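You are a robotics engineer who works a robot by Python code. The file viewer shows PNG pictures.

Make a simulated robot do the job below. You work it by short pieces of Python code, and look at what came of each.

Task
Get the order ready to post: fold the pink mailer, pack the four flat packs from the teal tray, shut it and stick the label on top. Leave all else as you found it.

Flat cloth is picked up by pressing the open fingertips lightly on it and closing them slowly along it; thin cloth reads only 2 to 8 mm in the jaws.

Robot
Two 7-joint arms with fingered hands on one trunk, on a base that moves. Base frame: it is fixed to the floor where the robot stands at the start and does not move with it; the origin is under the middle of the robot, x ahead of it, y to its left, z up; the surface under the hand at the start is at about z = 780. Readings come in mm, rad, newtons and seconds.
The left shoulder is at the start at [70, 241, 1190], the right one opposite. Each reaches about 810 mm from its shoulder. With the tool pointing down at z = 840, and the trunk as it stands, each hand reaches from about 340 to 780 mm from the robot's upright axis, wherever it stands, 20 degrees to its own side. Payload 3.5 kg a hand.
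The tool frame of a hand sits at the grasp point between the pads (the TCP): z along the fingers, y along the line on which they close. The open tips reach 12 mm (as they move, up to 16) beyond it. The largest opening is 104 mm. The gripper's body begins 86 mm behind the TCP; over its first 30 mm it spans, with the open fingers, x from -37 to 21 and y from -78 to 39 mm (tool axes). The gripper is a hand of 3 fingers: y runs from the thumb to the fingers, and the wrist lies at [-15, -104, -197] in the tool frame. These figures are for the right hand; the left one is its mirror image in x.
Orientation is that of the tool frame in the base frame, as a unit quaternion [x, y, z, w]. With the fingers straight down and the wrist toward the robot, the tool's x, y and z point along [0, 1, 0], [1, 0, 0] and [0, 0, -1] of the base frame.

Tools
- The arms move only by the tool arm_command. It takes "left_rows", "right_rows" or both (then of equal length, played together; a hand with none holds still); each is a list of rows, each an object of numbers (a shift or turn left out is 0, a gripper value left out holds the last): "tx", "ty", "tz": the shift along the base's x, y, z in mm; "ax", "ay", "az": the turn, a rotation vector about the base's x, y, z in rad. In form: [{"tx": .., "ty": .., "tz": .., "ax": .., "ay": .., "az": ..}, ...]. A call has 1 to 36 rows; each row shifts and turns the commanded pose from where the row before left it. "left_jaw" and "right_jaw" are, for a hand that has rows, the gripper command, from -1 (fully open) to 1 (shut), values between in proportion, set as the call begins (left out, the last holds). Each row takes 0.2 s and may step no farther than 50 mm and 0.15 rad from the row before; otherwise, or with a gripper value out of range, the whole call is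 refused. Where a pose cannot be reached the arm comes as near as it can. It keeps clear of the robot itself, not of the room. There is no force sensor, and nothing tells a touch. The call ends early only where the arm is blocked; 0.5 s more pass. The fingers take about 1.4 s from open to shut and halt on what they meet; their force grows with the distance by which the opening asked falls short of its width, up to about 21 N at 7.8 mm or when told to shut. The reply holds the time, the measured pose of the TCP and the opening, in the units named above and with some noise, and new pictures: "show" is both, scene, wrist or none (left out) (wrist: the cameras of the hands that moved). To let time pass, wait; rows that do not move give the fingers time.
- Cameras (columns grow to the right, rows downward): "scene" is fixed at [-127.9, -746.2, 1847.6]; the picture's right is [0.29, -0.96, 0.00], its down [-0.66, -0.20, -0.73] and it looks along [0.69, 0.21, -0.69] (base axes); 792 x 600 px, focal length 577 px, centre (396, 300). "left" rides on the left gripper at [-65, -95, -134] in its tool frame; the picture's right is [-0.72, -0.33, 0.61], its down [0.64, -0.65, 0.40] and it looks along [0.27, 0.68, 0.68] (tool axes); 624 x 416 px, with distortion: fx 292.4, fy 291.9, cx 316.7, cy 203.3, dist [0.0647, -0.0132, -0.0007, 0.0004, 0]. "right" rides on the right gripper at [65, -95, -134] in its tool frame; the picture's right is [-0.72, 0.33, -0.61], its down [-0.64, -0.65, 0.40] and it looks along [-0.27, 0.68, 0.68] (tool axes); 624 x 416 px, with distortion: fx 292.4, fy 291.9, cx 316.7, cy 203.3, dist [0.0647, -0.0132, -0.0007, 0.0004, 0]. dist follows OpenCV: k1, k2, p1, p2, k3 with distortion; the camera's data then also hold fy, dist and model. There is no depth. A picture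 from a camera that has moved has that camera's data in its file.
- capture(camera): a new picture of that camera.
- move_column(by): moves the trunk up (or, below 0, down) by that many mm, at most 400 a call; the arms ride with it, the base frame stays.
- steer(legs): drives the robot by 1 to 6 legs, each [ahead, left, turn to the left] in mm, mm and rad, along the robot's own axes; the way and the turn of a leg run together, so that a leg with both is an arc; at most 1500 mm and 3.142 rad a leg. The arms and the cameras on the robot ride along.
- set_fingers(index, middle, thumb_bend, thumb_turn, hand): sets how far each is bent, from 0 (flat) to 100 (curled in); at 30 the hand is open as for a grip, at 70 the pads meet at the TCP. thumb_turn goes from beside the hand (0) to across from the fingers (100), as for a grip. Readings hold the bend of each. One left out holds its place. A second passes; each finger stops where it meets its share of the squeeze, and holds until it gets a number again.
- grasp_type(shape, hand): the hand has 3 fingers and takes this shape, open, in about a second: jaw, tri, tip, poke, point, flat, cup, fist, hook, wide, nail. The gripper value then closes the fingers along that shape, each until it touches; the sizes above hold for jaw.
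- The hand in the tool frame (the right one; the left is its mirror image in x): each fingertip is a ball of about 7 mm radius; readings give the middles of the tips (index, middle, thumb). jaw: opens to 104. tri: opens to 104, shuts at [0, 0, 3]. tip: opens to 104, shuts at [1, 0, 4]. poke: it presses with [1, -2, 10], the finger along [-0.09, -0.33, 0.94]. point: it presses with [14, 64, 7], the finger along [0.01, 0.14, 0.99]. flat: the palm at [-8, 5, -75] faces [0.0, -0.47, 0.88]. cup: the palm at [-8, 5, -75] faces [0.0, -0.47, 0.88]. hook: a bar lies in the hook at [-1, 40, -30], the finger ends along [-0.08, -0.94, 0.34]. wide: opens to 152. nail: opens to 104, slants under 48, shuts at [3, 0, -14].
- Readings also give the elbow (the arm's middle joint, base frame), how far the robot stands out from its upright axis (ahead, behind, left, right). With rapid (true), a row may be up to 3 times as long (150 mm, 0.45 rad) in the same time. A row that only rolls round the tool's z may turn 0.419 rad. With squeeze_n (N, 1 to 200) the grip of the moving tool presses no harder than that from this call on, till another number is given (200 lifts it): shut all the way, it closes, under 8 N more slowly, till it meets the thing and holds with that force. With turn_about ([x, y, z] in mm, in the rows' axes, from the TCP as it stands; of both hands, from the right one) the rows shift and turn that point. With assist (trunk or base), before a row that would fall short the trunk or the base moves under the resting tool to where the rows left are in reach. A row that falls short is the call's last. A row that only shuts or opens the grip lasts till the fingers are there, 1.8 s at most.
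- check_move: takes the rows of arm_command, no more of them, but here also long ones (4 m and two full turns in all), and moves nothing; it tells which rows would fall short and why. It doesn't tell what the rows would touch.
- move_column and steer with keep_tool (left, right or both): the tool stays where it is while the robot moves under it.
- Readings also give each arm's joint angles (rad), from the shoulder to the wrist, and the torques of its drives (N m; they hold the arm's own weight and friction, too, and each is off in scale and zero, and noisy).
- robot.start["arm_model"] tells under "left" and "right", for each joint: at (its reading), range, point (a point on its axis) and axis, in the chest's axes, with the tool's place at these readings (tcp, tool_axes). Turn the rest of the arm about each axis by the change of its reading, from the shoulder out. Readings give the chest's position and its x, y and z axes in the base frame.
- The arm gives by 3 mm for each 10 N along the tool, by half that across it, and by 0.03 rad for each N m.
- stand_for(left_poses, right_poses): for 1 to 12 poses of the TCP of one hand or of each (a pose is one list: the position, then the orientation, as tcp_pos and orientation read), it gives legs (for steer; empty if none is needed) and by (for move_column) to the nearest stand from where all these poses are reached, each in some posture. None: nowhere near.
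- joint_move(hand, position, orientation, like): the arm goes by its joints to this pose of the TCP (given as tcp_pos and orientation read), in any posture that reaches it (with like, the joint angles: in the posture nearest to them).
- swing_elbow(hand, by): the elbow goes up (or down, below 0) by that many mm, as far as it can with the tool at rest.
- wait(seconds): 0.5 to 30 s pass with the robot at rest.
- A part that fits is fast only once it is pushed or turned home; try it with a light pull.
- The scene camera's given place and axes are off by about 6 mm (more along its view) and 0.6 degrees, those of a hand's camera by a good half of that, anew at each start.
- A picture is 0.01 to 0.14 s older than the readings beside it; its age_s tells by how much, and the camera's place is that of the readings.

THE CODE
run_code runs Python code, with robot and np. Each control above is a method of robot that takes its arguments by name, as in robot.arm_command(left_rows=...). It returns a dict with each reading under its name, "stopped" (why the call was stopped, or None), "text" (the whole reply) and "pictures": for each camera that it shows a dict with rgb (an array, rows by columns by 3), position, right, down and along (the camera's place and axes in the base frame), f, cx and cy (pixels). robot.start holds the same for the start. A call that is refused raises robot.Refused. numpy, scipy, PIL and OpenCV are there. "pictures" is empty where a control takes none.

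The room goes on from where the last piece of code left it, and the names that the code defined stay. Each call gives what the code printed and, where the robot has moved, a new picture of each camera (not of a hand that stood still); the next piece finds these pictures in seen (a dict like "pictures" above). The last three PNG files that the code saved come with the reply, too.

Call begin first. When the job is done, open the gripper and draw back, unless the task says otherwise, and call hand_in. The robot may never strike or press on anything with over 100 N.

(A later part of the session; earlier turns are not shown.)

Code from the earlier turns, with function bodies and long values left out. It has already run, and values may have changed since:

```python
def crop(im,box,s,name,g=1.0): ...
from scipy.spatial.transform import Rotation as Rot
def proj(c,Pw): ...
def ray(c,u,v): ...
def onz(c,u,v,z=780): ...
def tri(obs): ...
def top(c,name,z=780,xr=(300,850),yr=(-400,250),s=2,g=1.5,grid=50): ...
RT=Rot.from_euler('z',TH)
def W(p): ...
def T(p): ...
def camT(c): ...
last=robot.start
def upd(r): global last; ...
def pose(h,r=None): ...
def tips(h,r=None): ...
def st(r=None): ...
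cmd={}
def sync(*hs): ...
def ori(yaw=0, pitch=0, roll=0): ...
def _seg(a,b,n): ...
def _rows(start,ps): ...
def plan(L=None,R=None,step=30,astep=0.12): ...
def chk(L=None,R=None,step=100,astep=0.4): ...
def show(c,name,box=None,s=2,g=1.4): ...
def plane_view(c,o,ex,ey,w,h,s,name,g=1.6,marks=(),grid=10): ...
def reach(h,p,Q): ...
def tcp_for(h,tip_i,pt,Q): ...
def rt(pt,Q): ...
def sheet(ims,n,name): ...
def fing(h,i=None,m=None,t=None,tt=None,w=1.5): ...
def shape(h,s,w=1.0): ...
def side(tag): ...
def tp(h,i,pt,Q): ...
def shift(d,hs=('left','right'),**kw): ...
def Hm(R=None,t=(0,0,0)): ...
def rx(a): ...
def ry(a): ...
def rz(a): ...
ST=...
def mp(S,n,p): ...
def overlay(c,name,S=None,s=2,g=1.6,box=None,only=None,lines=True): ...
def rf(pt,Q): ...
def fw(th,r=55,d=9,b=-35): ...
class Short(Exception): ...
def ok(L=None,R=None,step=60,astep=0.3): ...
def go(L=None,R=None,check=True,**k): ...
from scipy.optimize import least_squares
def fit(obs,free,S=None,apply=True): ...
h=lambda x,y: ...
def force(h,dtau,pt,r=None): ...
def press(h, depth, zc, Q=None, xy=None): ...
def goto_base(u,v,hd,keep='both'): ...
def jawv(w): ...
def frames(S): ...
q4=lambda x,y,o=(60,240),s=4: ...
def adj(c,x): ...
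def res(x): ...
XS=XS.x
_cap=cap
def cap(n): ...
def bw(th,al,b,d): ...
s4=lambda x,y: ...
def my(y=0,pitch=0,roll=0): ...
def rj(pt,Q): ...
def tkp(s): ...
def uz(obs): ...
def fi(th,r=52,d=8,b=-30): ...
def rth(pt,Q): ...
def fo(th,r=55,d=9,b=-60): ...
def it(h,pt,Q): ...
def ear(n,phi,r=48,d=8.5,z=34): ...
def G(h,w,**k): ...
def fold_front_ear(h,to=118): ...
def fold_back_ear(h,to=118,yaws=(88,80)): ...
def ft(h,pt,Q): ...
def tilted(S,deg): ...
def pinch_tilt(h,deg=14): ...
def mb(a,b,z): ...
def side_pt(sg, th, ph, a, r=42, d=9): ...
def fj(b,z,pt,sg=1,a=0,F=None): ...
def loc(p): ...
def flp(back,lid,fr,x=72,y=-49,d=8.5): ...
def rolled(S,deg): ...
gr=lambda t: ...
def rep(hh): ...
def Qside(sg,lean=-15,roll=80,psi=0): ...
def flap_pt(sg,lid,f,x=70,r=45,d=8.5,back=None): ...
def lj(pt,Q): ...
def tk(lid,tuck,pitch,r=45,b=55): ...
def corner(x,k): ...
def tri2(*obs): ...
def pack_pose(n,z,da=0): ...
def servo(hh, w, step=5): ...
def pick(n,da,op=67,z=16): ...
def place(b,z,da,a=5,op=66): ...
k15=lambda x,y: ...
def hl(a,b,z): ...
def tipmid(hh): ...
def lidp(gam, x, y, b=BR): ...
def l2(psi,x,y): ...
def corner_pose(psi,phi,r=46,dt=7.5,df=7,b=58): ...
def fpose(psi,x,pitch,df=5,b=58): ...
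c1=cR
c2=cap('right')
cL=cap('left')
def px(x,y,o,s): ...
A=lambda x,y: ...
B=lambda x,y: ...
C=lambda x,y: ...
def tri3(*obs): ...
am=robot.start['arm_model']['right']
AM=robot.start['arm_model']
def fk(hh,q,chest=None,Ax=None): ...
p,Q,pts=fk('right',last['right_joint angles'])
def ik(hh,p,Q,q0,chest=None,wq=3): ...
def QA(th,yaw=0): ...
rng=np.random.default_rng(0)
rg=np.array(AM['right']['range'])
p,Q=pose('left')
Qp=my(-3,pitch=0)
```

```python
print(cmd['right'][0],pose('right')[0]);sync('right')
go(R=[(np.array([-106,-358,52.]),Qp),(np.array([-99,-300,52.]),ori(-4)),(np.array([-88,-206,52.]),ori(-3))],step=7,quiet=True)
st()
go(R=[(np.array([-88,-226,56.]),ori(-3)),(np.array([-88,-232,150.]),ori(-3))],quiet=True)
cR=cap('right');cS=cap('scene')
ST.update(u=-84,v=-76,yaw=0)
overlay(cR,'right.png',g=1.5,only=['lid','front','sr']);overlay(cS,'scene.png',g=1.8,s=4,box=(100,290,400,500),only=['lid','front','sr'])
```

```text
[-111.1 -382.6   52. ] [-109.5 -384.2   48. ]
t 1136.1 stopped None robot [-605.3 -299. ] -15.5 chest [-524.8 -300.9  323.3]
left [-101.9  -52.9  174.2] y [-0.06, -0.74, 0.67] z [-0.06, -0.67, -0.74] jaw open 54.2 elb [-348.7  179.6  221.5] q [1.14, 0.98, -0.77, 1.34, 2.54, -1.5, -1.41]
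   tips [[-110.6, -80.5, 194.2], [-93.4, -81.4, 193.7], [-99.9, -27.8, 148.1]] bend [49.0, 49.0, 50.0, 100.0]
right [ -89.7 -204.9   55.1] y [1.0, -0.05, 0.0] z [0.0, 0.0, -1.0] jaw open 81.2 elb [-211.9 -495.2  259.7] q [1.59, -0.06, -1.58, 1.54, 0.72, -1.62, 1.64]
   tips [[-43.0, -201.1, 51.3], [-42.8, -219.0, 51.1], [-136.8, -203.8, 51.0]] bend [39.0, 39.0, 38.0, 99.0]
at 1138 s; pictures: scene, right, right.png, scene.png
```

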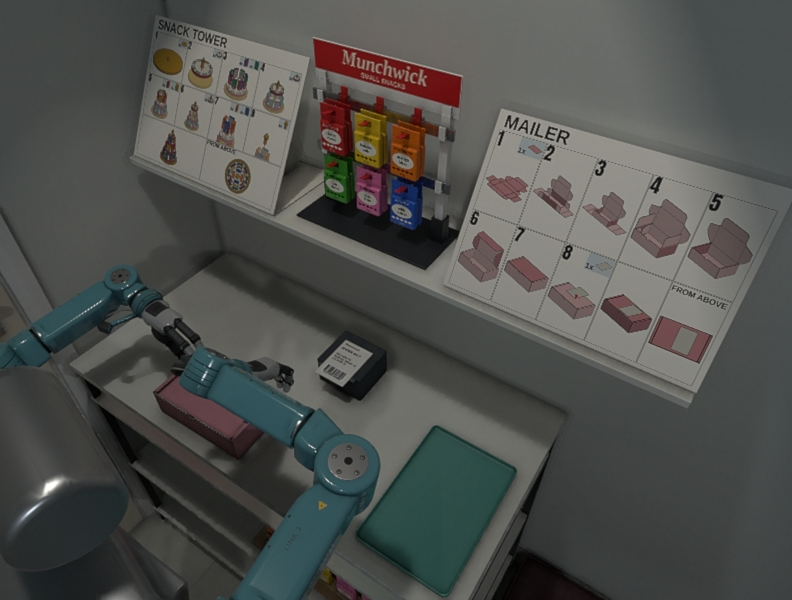

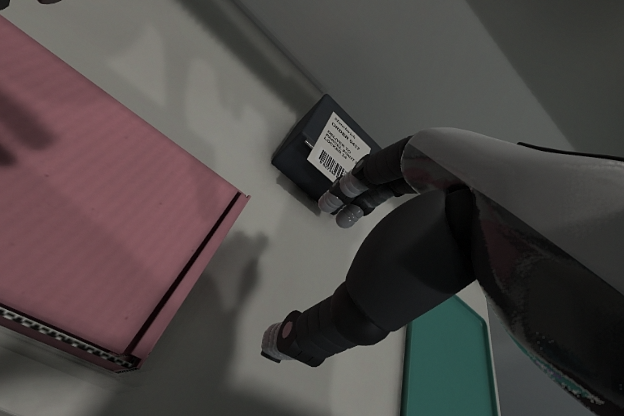

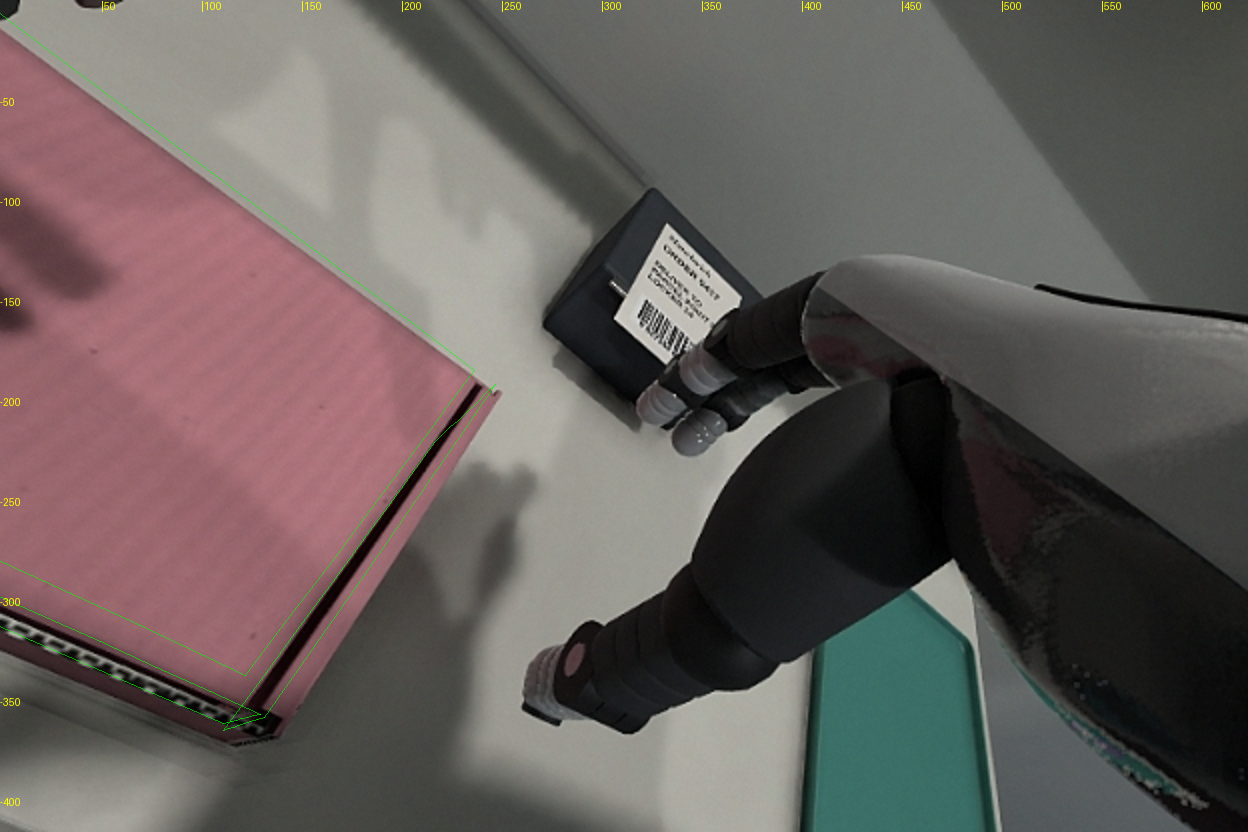

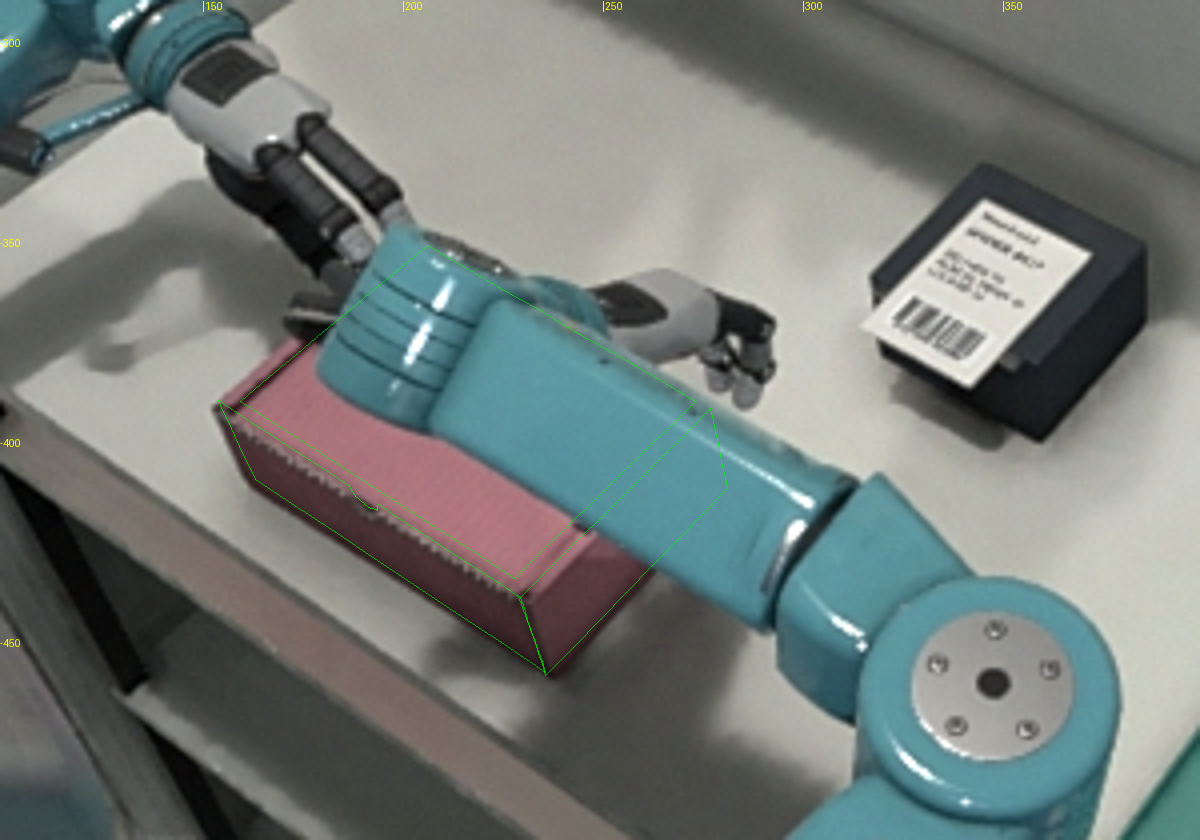

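```python
ST.update(u=-87,v=-78,yaw=0)
go(R=(np.array([-10,-340,170.]),ori(0,pitch=15)),rj=jawv(30),quiet=True)
q0=np.array(last['right_joint angles']);print(q0)
pt=np.array([10,-300,160.]);Qt=QA(10,0)
q1,e=ik('right',pt,Qt,np.array([1.5,0.1,-1.45,1.4,0.35,-1.4,-1.9]));print(q1.round(2).tolist(),e)
path=[]
for s in np.linspace(0,1,27)[1:]:
    p,Q,pts=fk('right',q0+(q1-q0)*s);path.append((p,Q))
    if len(path)%3==2: print(p,'cam',p+Q.apply([65,-95,-134]),'wrist',pts[5])
print(ok(None,path))
```

```text
[ 1.8  0.4 -1.5  1.9  0.7 -1.6  1.5]
[1.51, 0.13, -1.31, 1.71, 0.55, -1.7, -1.79] 0.0002008869133760527
[ -13.1 -341.2  166.3] cam [-148.1 -277.   260.3] wrist [-161.2 -347.4  333.8]
[ -15.2 -346.8  159.7] cam [-163.1 -290.9  238.5] wrist [-161.2 -339.2  329. ]
[ -14.6 -351.5  156.8] cam [-172.7 -311.2  224.3] wrist [-161.4 -331.1  324.2]
[ -11.4 -353.6  156.8] cam [-175.8 -334.1  218.6] wrist [-161.8 -323.1  319.6]
[  -6.5 -351.8  158.8] cam [-171.7 -355.6  221.2] wrist [-162.4 -315.2  314.9]
[  -0.7 -345.4  161.3] cam [-160.9 -371.9  230.8] wrist [-163.1 -307.4  310.4]
[   4.8 -334.2  163.2] cam [-144.8 -380.1  245.1] wrist [-164.  -299.8  305.9]
[   8.7 -318.7  163. ] cam [-125.5 -378.   261.5] wrist [-165.  -292.3  301.4]
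[  10. -300.  160.] cam [-105.5 -365.   276.8] wrist [-166.2 -284.9  297. ]
[]
at 1139 s; pictures: scene, right
```

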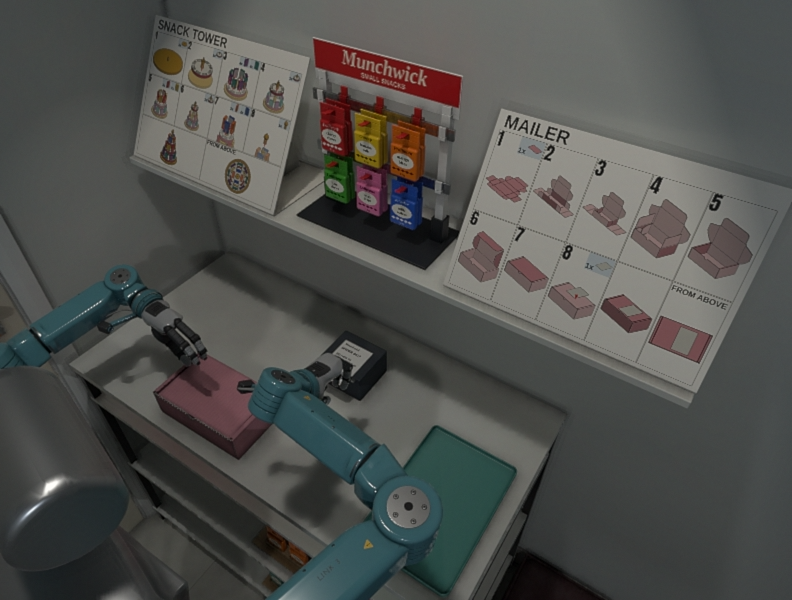

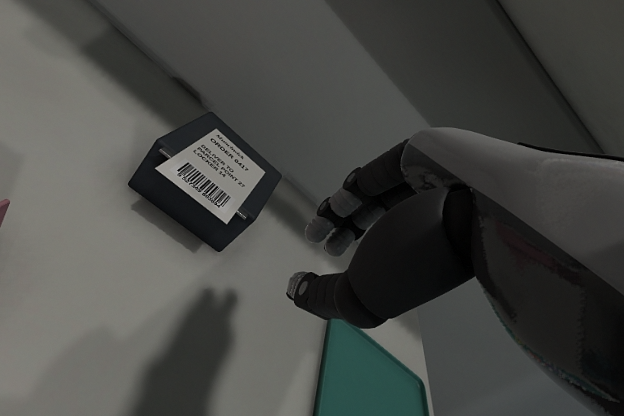

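```python
go(R=path,astep=0.14,quiet=True);st()
sync('right')
Qg=QA(6,-1)
go(R=[(np.array([25,-261,120.]),Qg),(np.array([35,-261,78.]),Qg)],step=15,quiet=True);upd(robot.wait(seconds=0.5));st()
c3=cap('right');overlay(c3,'right.png',g=1.5,lines=False);overlay(cap('scene'),'scene.png',g=1.8,s=5,box=(190,290,410,460),lines=False)
overlay(cap('left'),'left.png',g=1.8,lines=False)
```

```text
t 1145.0 stopped None robot [-605.3 -299. ] -15.5 chest [-523.7 -301.2  321.7]
left [-101.7  -53.   173.9] y [-0.06, -0.74, 0.67] z [-0.06, -0.67, -0.74] jaw open 54.2 elb [-346.9  184.8  222. ] q [1.16, 0.99, -0.79, 1.34, 2.56, -1.49, -1.42]
   tips [[-110.3, -80.6, 193.9], [-93.1, -81.5, 193.4], [-99.6, -28.0, 147.8]] bend [49.0, 49.0, 50.0, 100.0]
right [   8.6 -297.   161.9] y [-0.17, -0.0, -0.99] z [0.99, 0.0, -0.17] jaw open 30.1 elb [-222.5 -528.8  419.1] q [2.18, 0.04, -2.06, 1.7, 1.1, -1.16, -1.3]
   tips [[9.0, -303.3, 139.5], [9.0, -285.6, 139.7], [15.1, -296.2, 183.9]] bend [59.0, 58.0, 59.0, 100.0]
t 1147.3 stopped None robot [-605.3 -299. ] -15.5 chest [-525.7 -300.9  322.6]
left [-101.8  -52.8  174.2] y [-0.06, -0.74, 0.67] z [-0.05, -0.67, -0.74] jaw open 54.2 elb [-346.9  184.8  222. ] q [1.16, 0.99, -0.79, 1.34, 2.56, -1.49, -1.42]
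   tips [[-110.4, -80.5, 194.3], [-93.2, -81.3, 193.8], [-99.8, -27.8, 148.1]] bend [49.0, 49.0, 50.0, 100.0]
right [  34.2 -261.3   78.9] y [-0.11, 0.01, -0.99] z [0.99, -0.02, -0.11] jaw open 30.1 elb [-207.5 -505.3  289. ] q [1.73, -0.03, -1.87, 1.42, 0.69, -1.3, -1.4]
   tips [[35.8, -267.4, 56.6], [36.2, -249.7, 56.8], [39.3, -260.7, 101.3]] bend [59.0, 58.0, 59.0, 100.0]
at 1147 s; pictures: scene, right, right.png, scene.png, left.png
```

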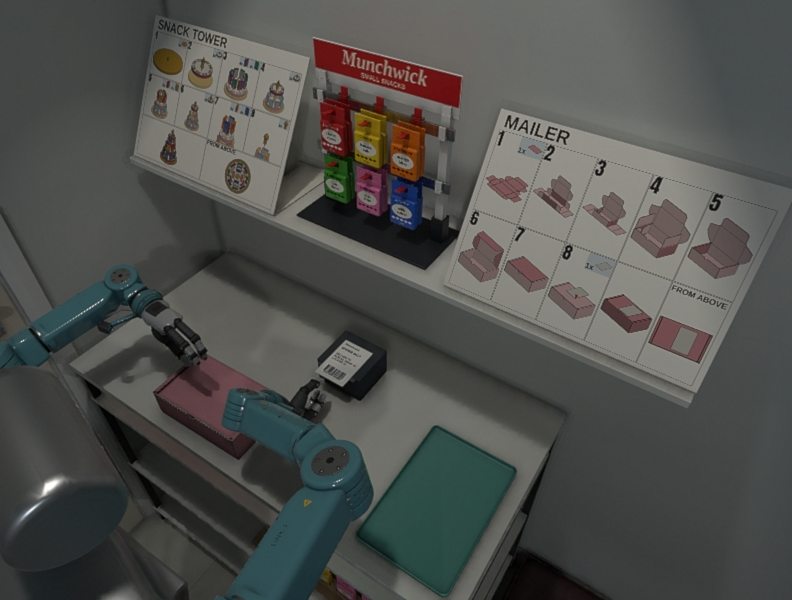

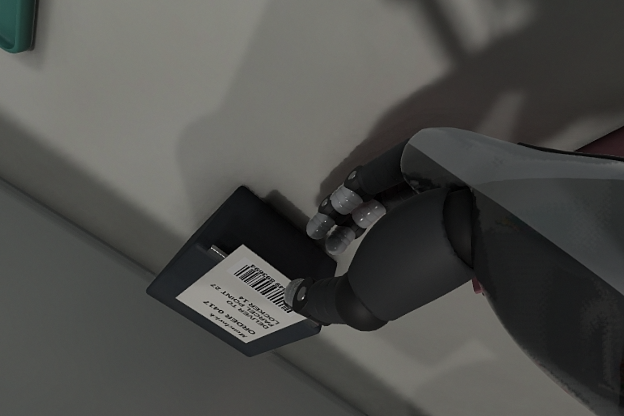

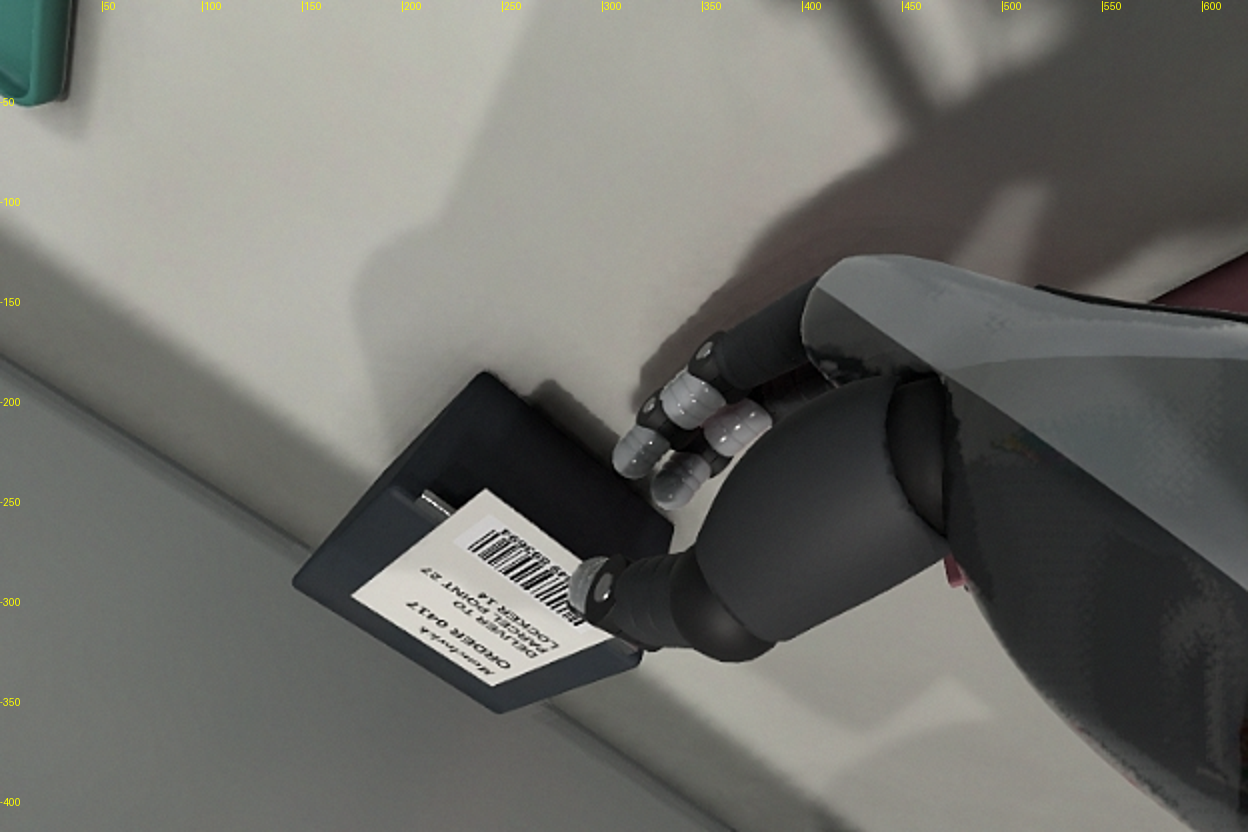

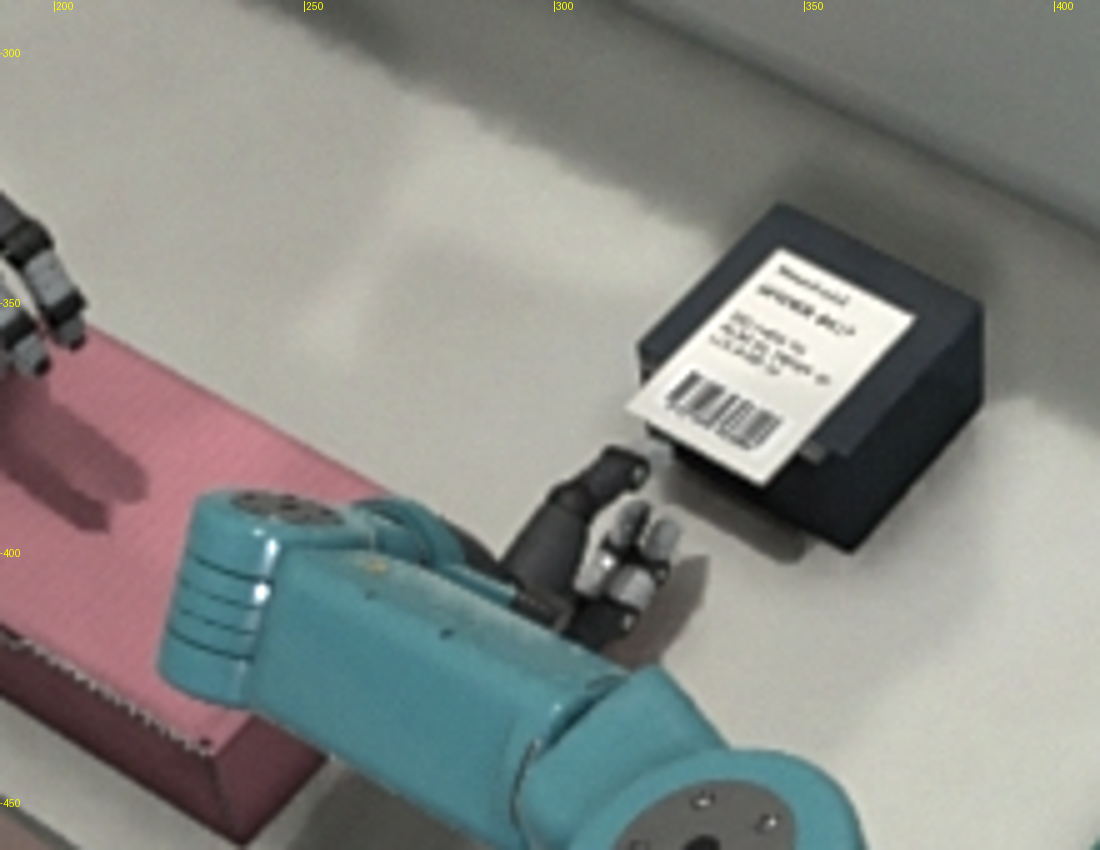

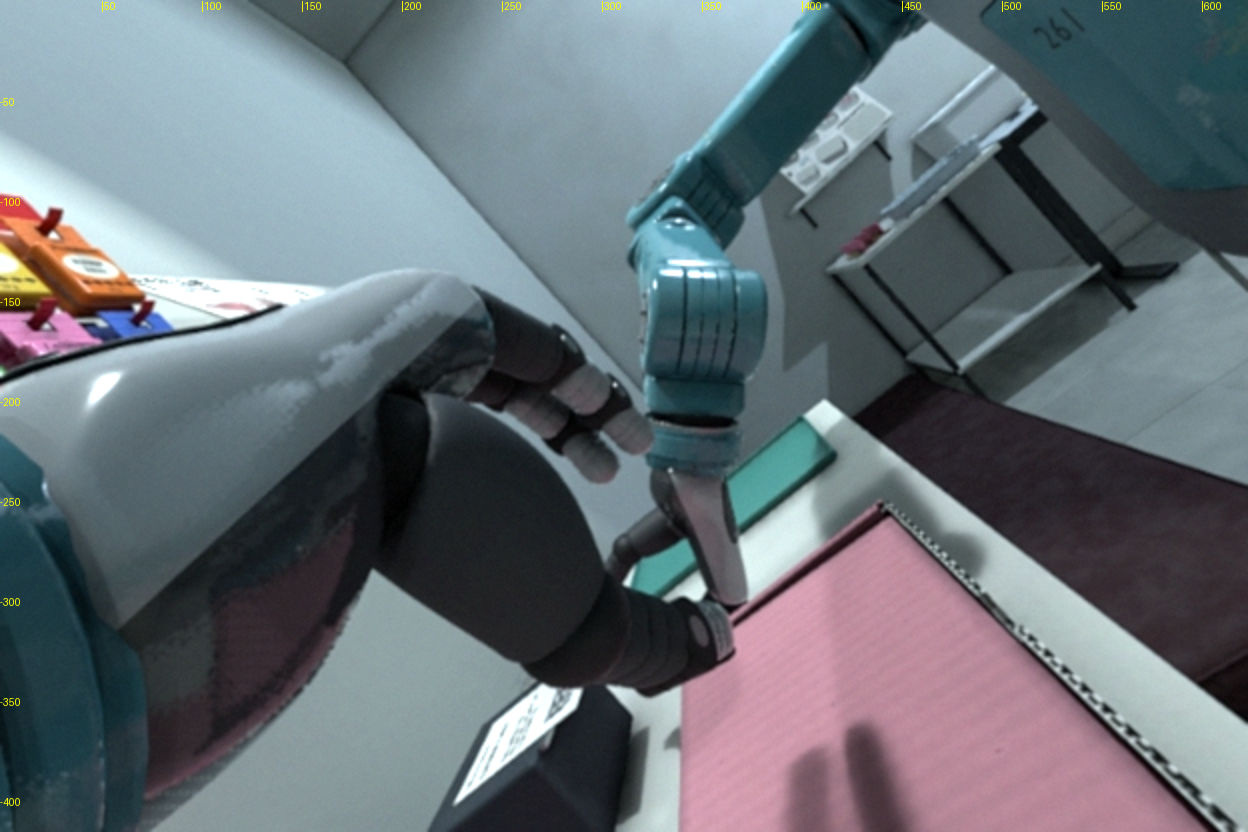

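```python
E=lambda x,y:(c3,px(x,y,(0,0),2))
print('FR',tri3(A(486,634),B(599,774),E(486,488)),tri3(A(486,634),E(486,488)))
print('BL',tri3(A(483,176),B(532,177),E(494,686)),tri3(A(483,176),E(494,686)))
print('BR',tri3(A(691,369),B(809,438),E(351,595)),tri3(A(691,369),E(351,595)))
print('barR',tri3(A(582,594),B(698,731),E(425,489)))
print('disp FR bottom',tri3(A(499,694),B(547,889),E(485,371)))
print('tips px',[ (proj(c3,t)+.5)*2 for t in tips('right')])
for z in (72,74,76,78,80):
    P=[onz(c,*p,z) for c,p in [A(130,375),A(486,634),A(691,369),A(483,176)]]
    P2=[onz(c,*p,z) for c,p in [E(486,488),E(351,595),E(494,686)]]
    print(z,np.array(P)[:,:2].tolist().__repr__()[:0],np.array(P)[:,:2].round(1).tolist(),'|',np.array(P2)[:,:2].round(1).tolist())
```

```text
FR (array([  73.1, -297.5,   70.9]), np.float64(6.6)) (array([  73.9, -297. ,   69.2]), np.float64(5.3))
BL (array([ 191. , -220.6,   72. ]), np.float64(4.7)) (array([ 193.4, -219.2,   70.1]), np.float64(3.8))
BR (array([ 191.3, -298.8,   70.8]), np.float64(3.7)) (array([ 192. , -298.3,   69.9]), np.float64(3.2))
barR (array([ 100.2, -310.1,   66.4]), np.float64(5.8))
disp FR bottom (array([ 106. , -318.9,   -2.9]), np.float64(4.3))
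tips px [array([623.7, 464.5]), array([662.4, 498.1]), array([589.3, 598.5])]
72  [[74.5, -220.1], [73.7, -299.6], [191.8, -300.8], [193.3, -221.6]] | [[67.6, -294.8], [185.0, -296.8], [185.8, -218.3]]
74  [[73.2, -220.8], [72.4, -299.4], [189.1, -300.6], [190.7, -222.3]] | [[64.8, -295.4], [180.2, -297.3], [181.0, -220.2]]
76  [[71.9, -221.6], [71.1, -299.2], [186.5, -300.3], [188.0, -223.0]] | [[62.1, -295.9], [175.4, -297.8], [176.1, -222.1]]
78  [[70.7, -222.3], [69.9, -299.0], [183.9, -300.1], [185.3, -223.7]] | [[59.3, -296.4], [170.6, -298.3], [171.3, -223.9]]
80  [[69.4, -223.0], [68.6, -298.8], [181.2, -299.9], [182.7, -224.4]] | [[56.6, -297.0], [165.7, -298.8], [166.5, -225.8]]
at 1147 s; pictures: none, as the robot has not moved
```

```python
print(XS)
overlay(c3,'a.png',g=1.6,s=5,box=(130,170,400,370),lines=False)
overlay(cR,'b.png',g=1.6,s=7,box=(260,85,400,235),lines=False)
```

```text
[-0.3 -0.8  0.3  6.2 -5.2  0.7]
at 1147 s; pictures: a.png, b.png
```

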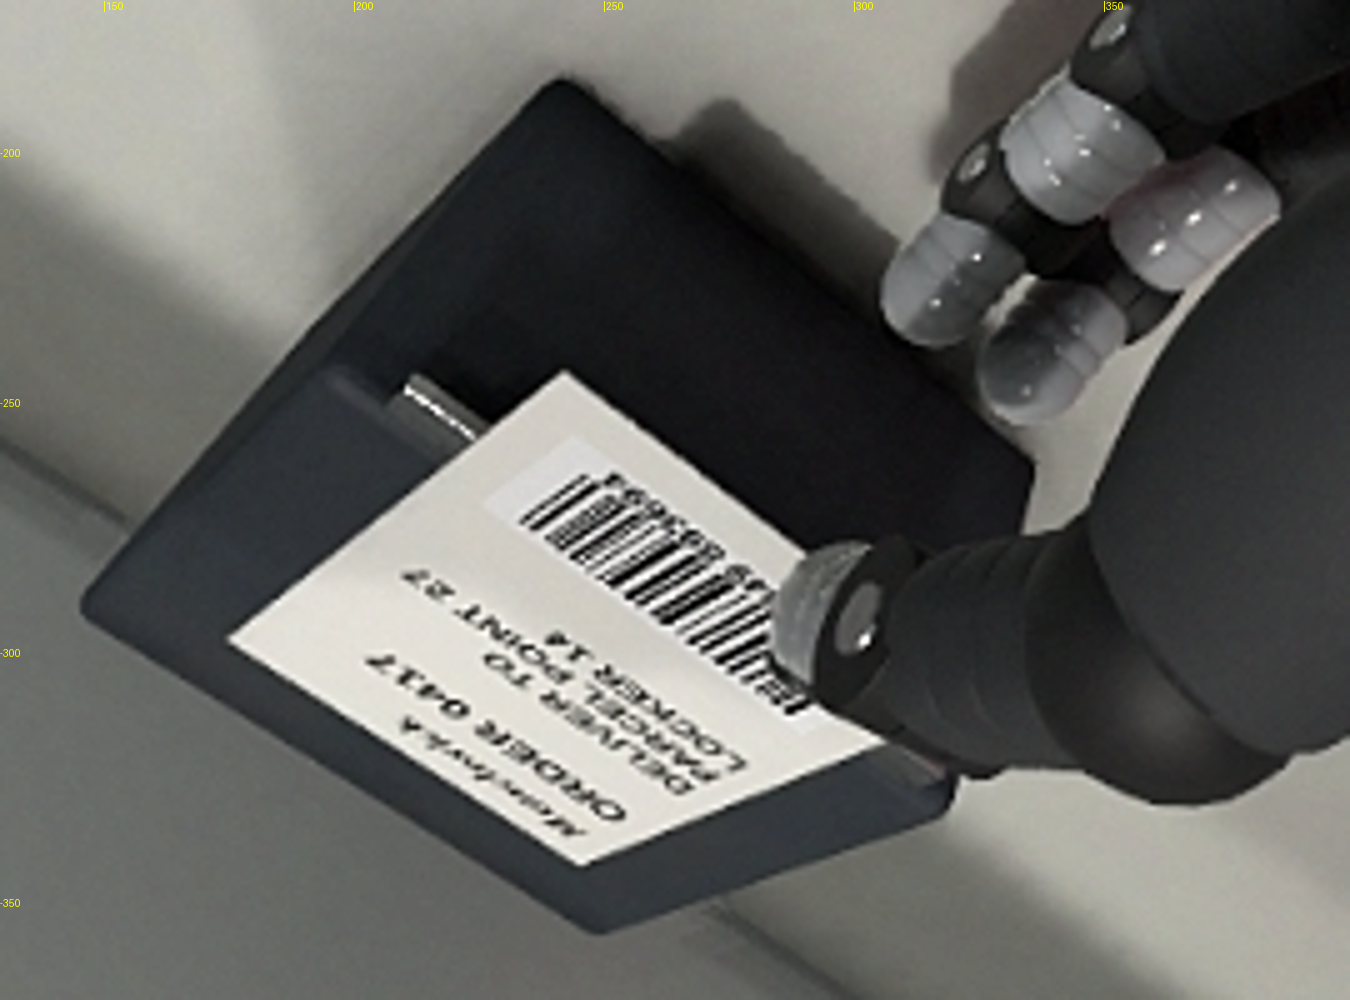

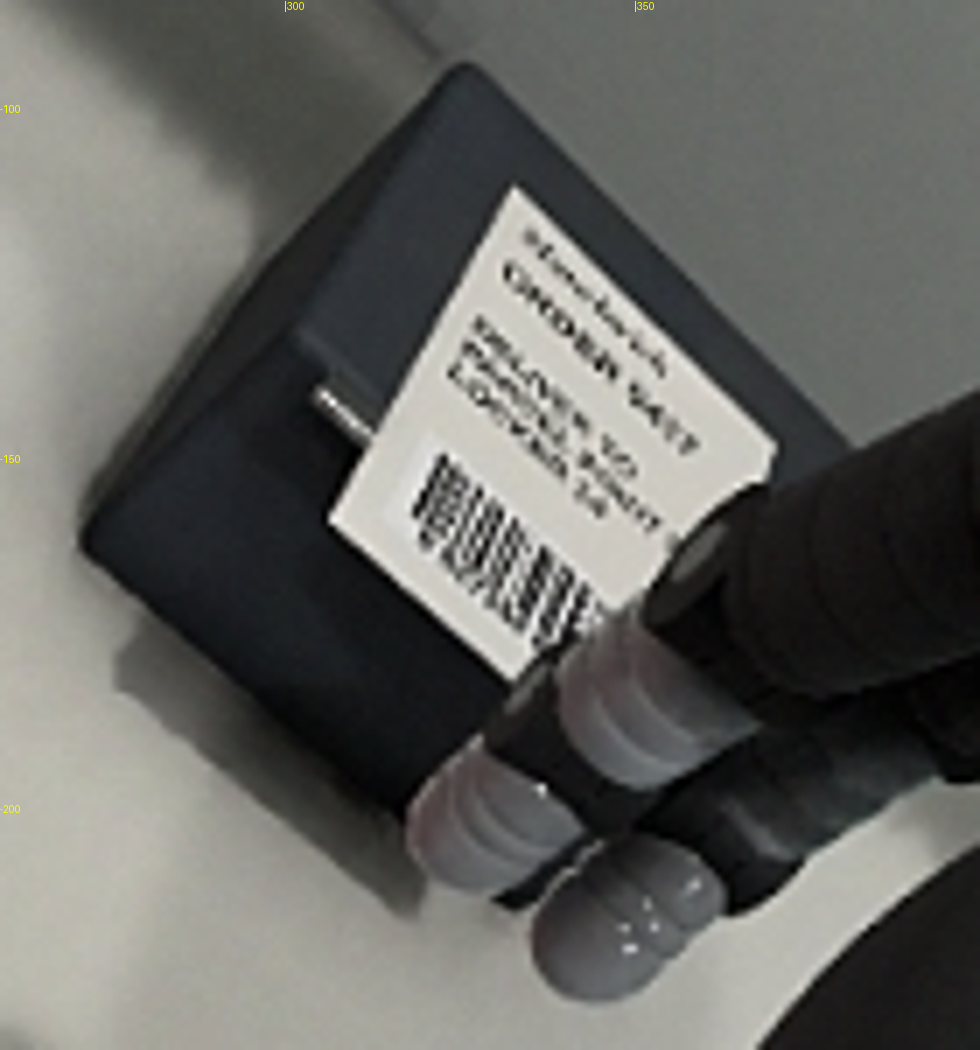

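```python
E=lambda x,y:(c3,px(x,y,(130,170),5)); F_=lambda x,y:(cR,px(x,y,(260,85),7))
def adjm(c,x):
    Rc=Rot.from_matrix(np.array([c['right'],c['down'],c['along']]).T);Rn=Rc*Rot.from_rotvec(np.radians(x[:3]))
    d=dict(c);d['position']=c['position']+Rc.apply(x[3:6]);M=Rn.as_matrix();d['right'],d['down'],d['along']=M[:,0],M[:,1],M[:,2];return d
OB={'FL':[A(130,375),B(218,459),F_(328,519)],'FR':[A(486,634),B(599,774),E(565,369)],'BR':[A(691,369),B(809,438),E(226,638),F_(780,447)],'BL':[A(483,176),B(532,177),E(582,866),F_(514,184)]}
OX={'barR':[A(582,594),B(698,731),E(407,385)],'barL':[A(175,281),B(235,345),F_(314,395)],'dFR':[A(499,694),B(547,889),E(562,78)],'dFL':[A(111,418),B(68,510),F_(78,542),E(1035,462)]}
tp=tips('right');OT=[(tp[0],E(933,294)),(tp[1],E(1030,372))]
def lab(x):
    u,v,z,yw,Lx,Ly=x;Rz=Rot.from_euler('z',yw,degrees=True)
    return {k:np.array([u,v,z])+Rz.apply([sx*Lx/2,sy*Ly/2,0]) for k,(sx,sy) in dict(FL=(-1,1),FR=(-1,-1),BR=(1,-1),BL=(1,1)).items()}
def res(x):
    P=lab(x[6:12]);o=[]
    for k in OB:
        for c,p in OB[k]:o+=list(proj(adjm(c,x),P[k])-p)
    for i,k in enumerate(OX):
        for c,p in OX[k]:o+=list(0.4*(proj(adjm(c,x),x[12+3*i:15+3*i])-p))
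    for t,(c,p) in OT:o+=list(0.7*(proj(adjm(c,x),t)-p))
    o+=list(x[:3]/0.6)+list(x[3:6]/6)
    return np.array(o)
x0=np.array([0]*6+[130,-260,72,0,118,78]+[98,-310,70,98,-210,70,105,-320,0,105,-200,0],float)
r=least_squares(res,x0);print(r.x.round(2).tolist());print(r.fun.round(1));XR=r.x[:6].copy();LAB=r.x[6:12].copy();print(lab(LAB))
```

```text
[-0.05, 0.25, 0.31, -3.67, 1.89, -2.39, 123.38, -260.14, 78.06, -1.03, 114.14, 76.32, 88.78, -309.21, 77.58, 91.49, -209.54, 75.41, 97.51, -317.73, 6.67, 101.76, -200.6, 3.56]
[-0.  -0.4 -0.5  0.6  0.6 -0.1  0.2 -0.1 -0.6  0.3 -0.2  0.2  0.5 -0.2 -0.4  0.1  0.1  0.   0.2 -0.4 -0.  -0.1 -0.3  0.4  0.2 -0.6  0.5 -0.1  0.2 -0.1 -0.2
  0.3  0.1  0.1  0.1 -0.1 -0.2  0.2  0.1  0.   0.  -0.  -0.1  0.  -0.   0.   0.2 -0.  -0.2  0.1  0.   0.   0.3  0.1 -0.1 -0.1 -0.3  0.6 -0.1  0.4  0.5 -0.6
  0.3 -0.4]
{'FL': array([  67. , -221. ,   78.1]), 'FR': array([  65.6, -297.3,   78.1]), 'BR': array([ 179.8, -299.3,   78.1]), 'BL': array([ 181.1, -223. ,   78.1])}
at 1147 s; pictures: none, as the robot has not moved
```

```python
def cap(n):
    c=_cap(n);return adj(c,XS) if n=='scene' else adjm(c,XR) if n=='right' else c
Qg=QA(4,-1)
servo('right',(np.array([55,-259.5,77.5]),Qg))
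go(R=(cmd['right'][0]+[20.5,-0.4,0],Qg),step=4,quiet=True)
go(R=[cmd['right']]*3,rj=jawv(12),quiet=True);upd(robot.wait(seconds=0.6));st()
c4=cap('right');overlay(c4,'a.png',g=1.6,s=4,box=(150,120,430,350),lines=False);overlay(cap('scene'),'scene.png',g=1.8,s=8,box=(280,320,400,420),lines=False)
P=lab(LAB);print({k:((proj(c4,v)+.5-[150,120])*4).round(0) for k,v in P.items()})
```

```text
servo [  55.  -259.1   77. ] err [-0.   0.4 -0.5]
t 1153.0 stopped None robot [-605.3 -299. ] -15.5 chest [-525.  -300.1  322.6]
left [-101.8  -52.8  174.2] y [-0.06, -0.74, 0.67] z [-0.06, -0.67, -0.74] jaw open 54.2 elb [-346.9  184.8  222. ] q [1.16, 0.99, -0.79, 1.34, 2.56, -1.49, -1.42]
   tips [[-110.5, -80.5, 194.2], [-93.3, -81.4, 193.7], [-99.8, -27.8, 148.1]] bend [49.0, 49.0, 50.0, 100.0]
right [  75.8 -259.5   77.4] y [-0.07, 0.0, -1.0] z [1.0, -0.02, -0.07] jaw open 11.3 elb [-218.1 -497.9  238.5] q [1.54, -0.05, -1.64, 1.22, 0.48, -1.29, -1.63]
   tips [[78.9, -264.9, 64.3], [79.1, -248.1, 63.9], [80.1, -259.5, 90.7]] bend [65.0, 65.0, 65.0, 100.0]
{'FL': array([892., 680.]), 'FR': array([513., 368.]), 'BR': array([191., 624.]), 'BL': array([491., 826.])}
at 1153 s; pictures: scene, right, a.png, scene.png
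```

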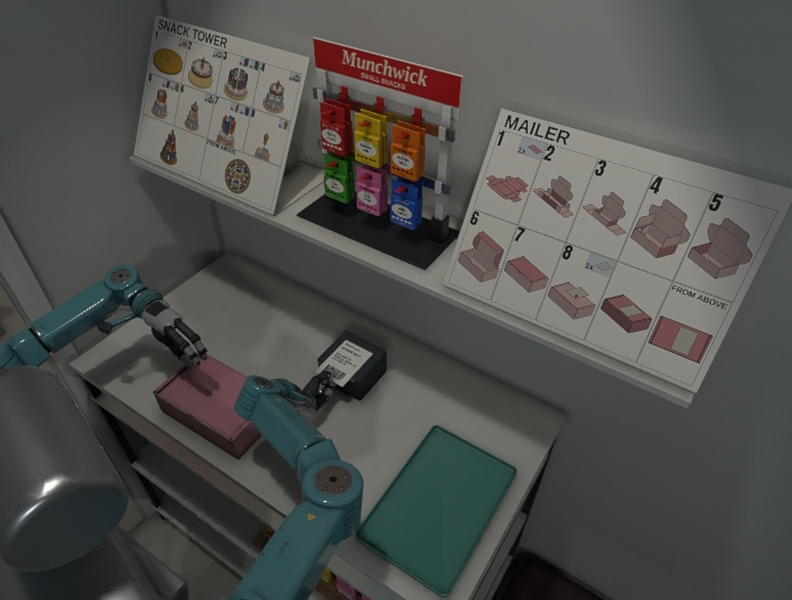

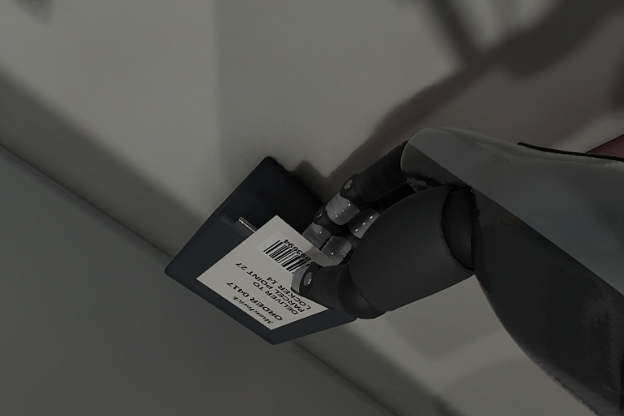

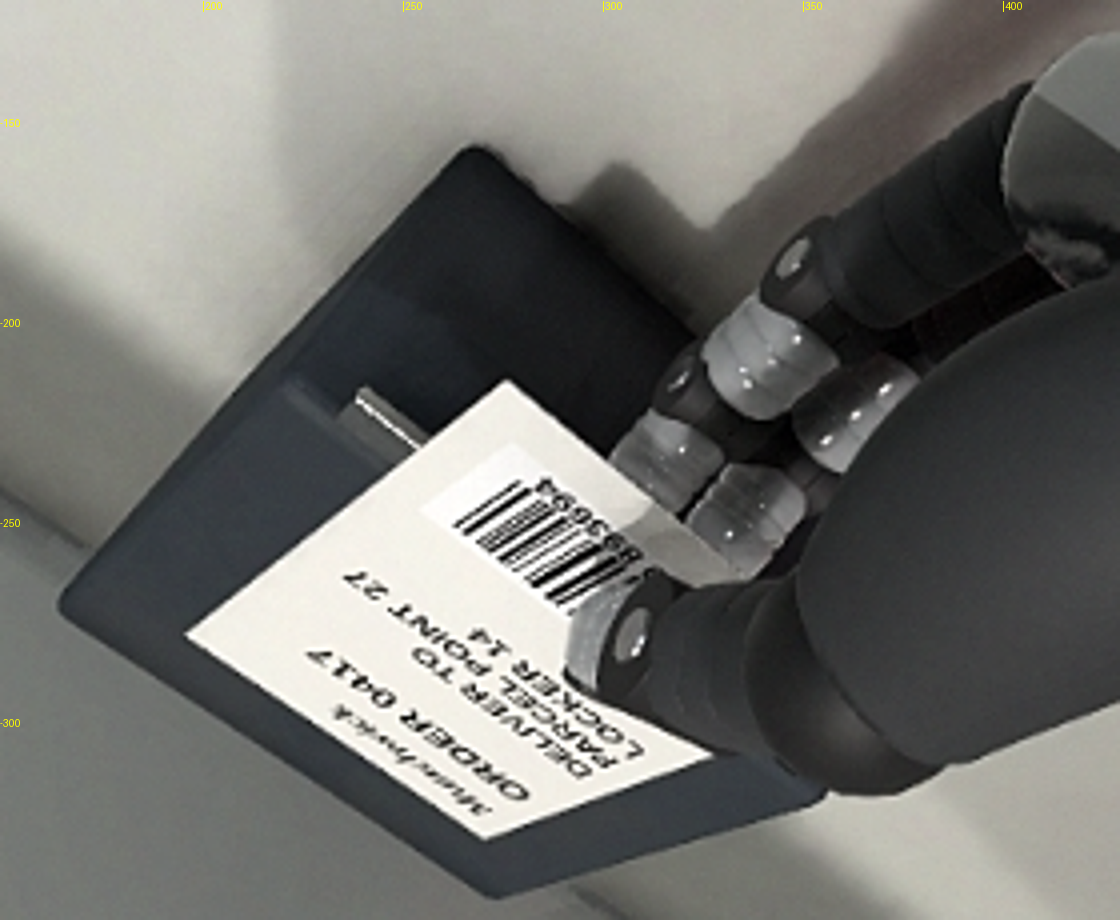

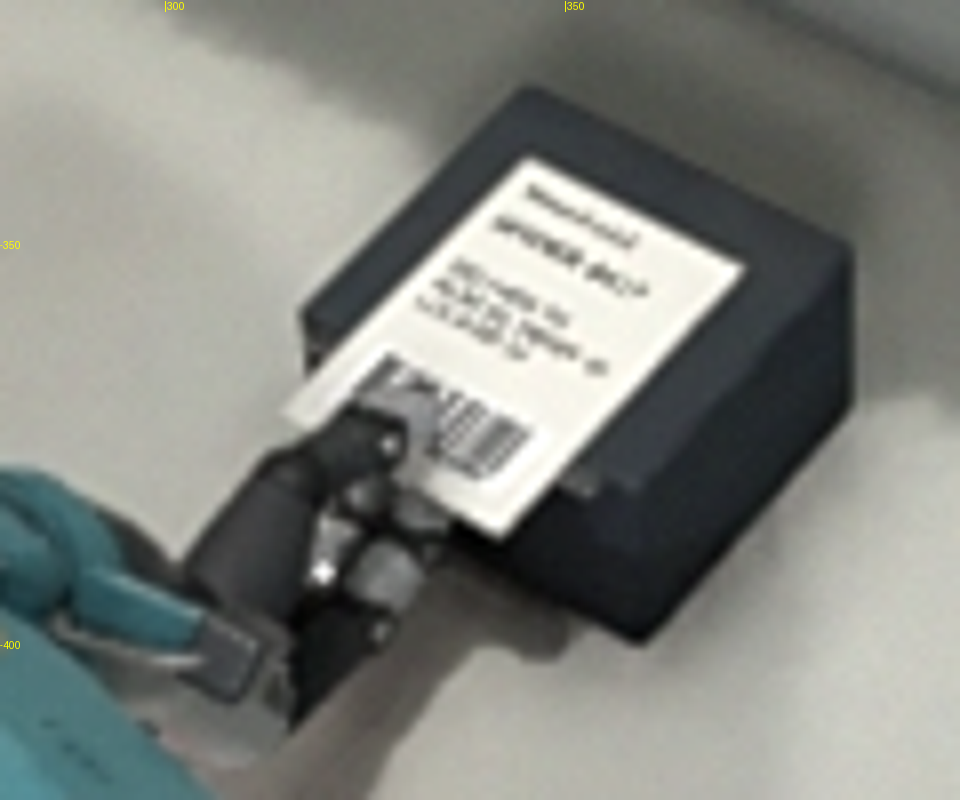

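```python
go(R=(cmd['right'][0]+[1.5,0,0.3],Qg),quiet=True)
go(R=[cmd['right']]*4,rj=1,squeeze_n=12,quiet=True);upd(robot.wait(seconds=1.0));st()
c5=cap('right');overlay(c5,'a.png',g=1.4,s=4,box=(150,120,430,350),lines=False);overlay(cap('scene'),'scene.png',g=1.8,s=8,box=(280,320,400,420),lines=False)
print({k:((proj(c5,v)+.5-[150,120])*4).round(0) for k,v in P.items()})
tq0=np.array(last['right_joint torques'])
```

```text
t 1156.1 stopped None robot [-605.3 -299. ] -15.5 chest [-525.  -300.1  322.6]
left [-101.9  -52.9  174.2] y [-0.06, -0.74, 0.67] z [-0.06, -0.67, -0.74] jaw open 54.2 elb [-346.9  184.8  222. ] q [1.16, 0.99, -0.79, 1.34, 2.56, -1.49, -1.42]
   tips [[-110.6, -80.5, 194.2], [-93.4, -81.4, 193.7], [-99.9, -27.8, 148.1]] bend [49.0, 49.0, 50.0, 100.0]
right [  77.2 -260.5   77.4] y [-0.07, 0.0, -1.0] z [1.0, -0.02, -0.07] jaw open 0.0 elb [-218.1 -497.9  238.5] q [1.54, -0.05, -1.64, 1.21, 0.48, -1.28, -1.64]
   tips [[80.5, -266.4, 74.5], [80.6, -250.8, 72.5], [81.0, -260.2, 84.6]] bend [70.0, 71.0, 70.0, 100.0]
{'FL': array([891., 681.]), 'FR': array([510., 367.]), 'BR': array([187., 624.]), 'BL': array([488., 828.])}
at 1156 s; pictures: scene, right, a.png, scene.png
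```

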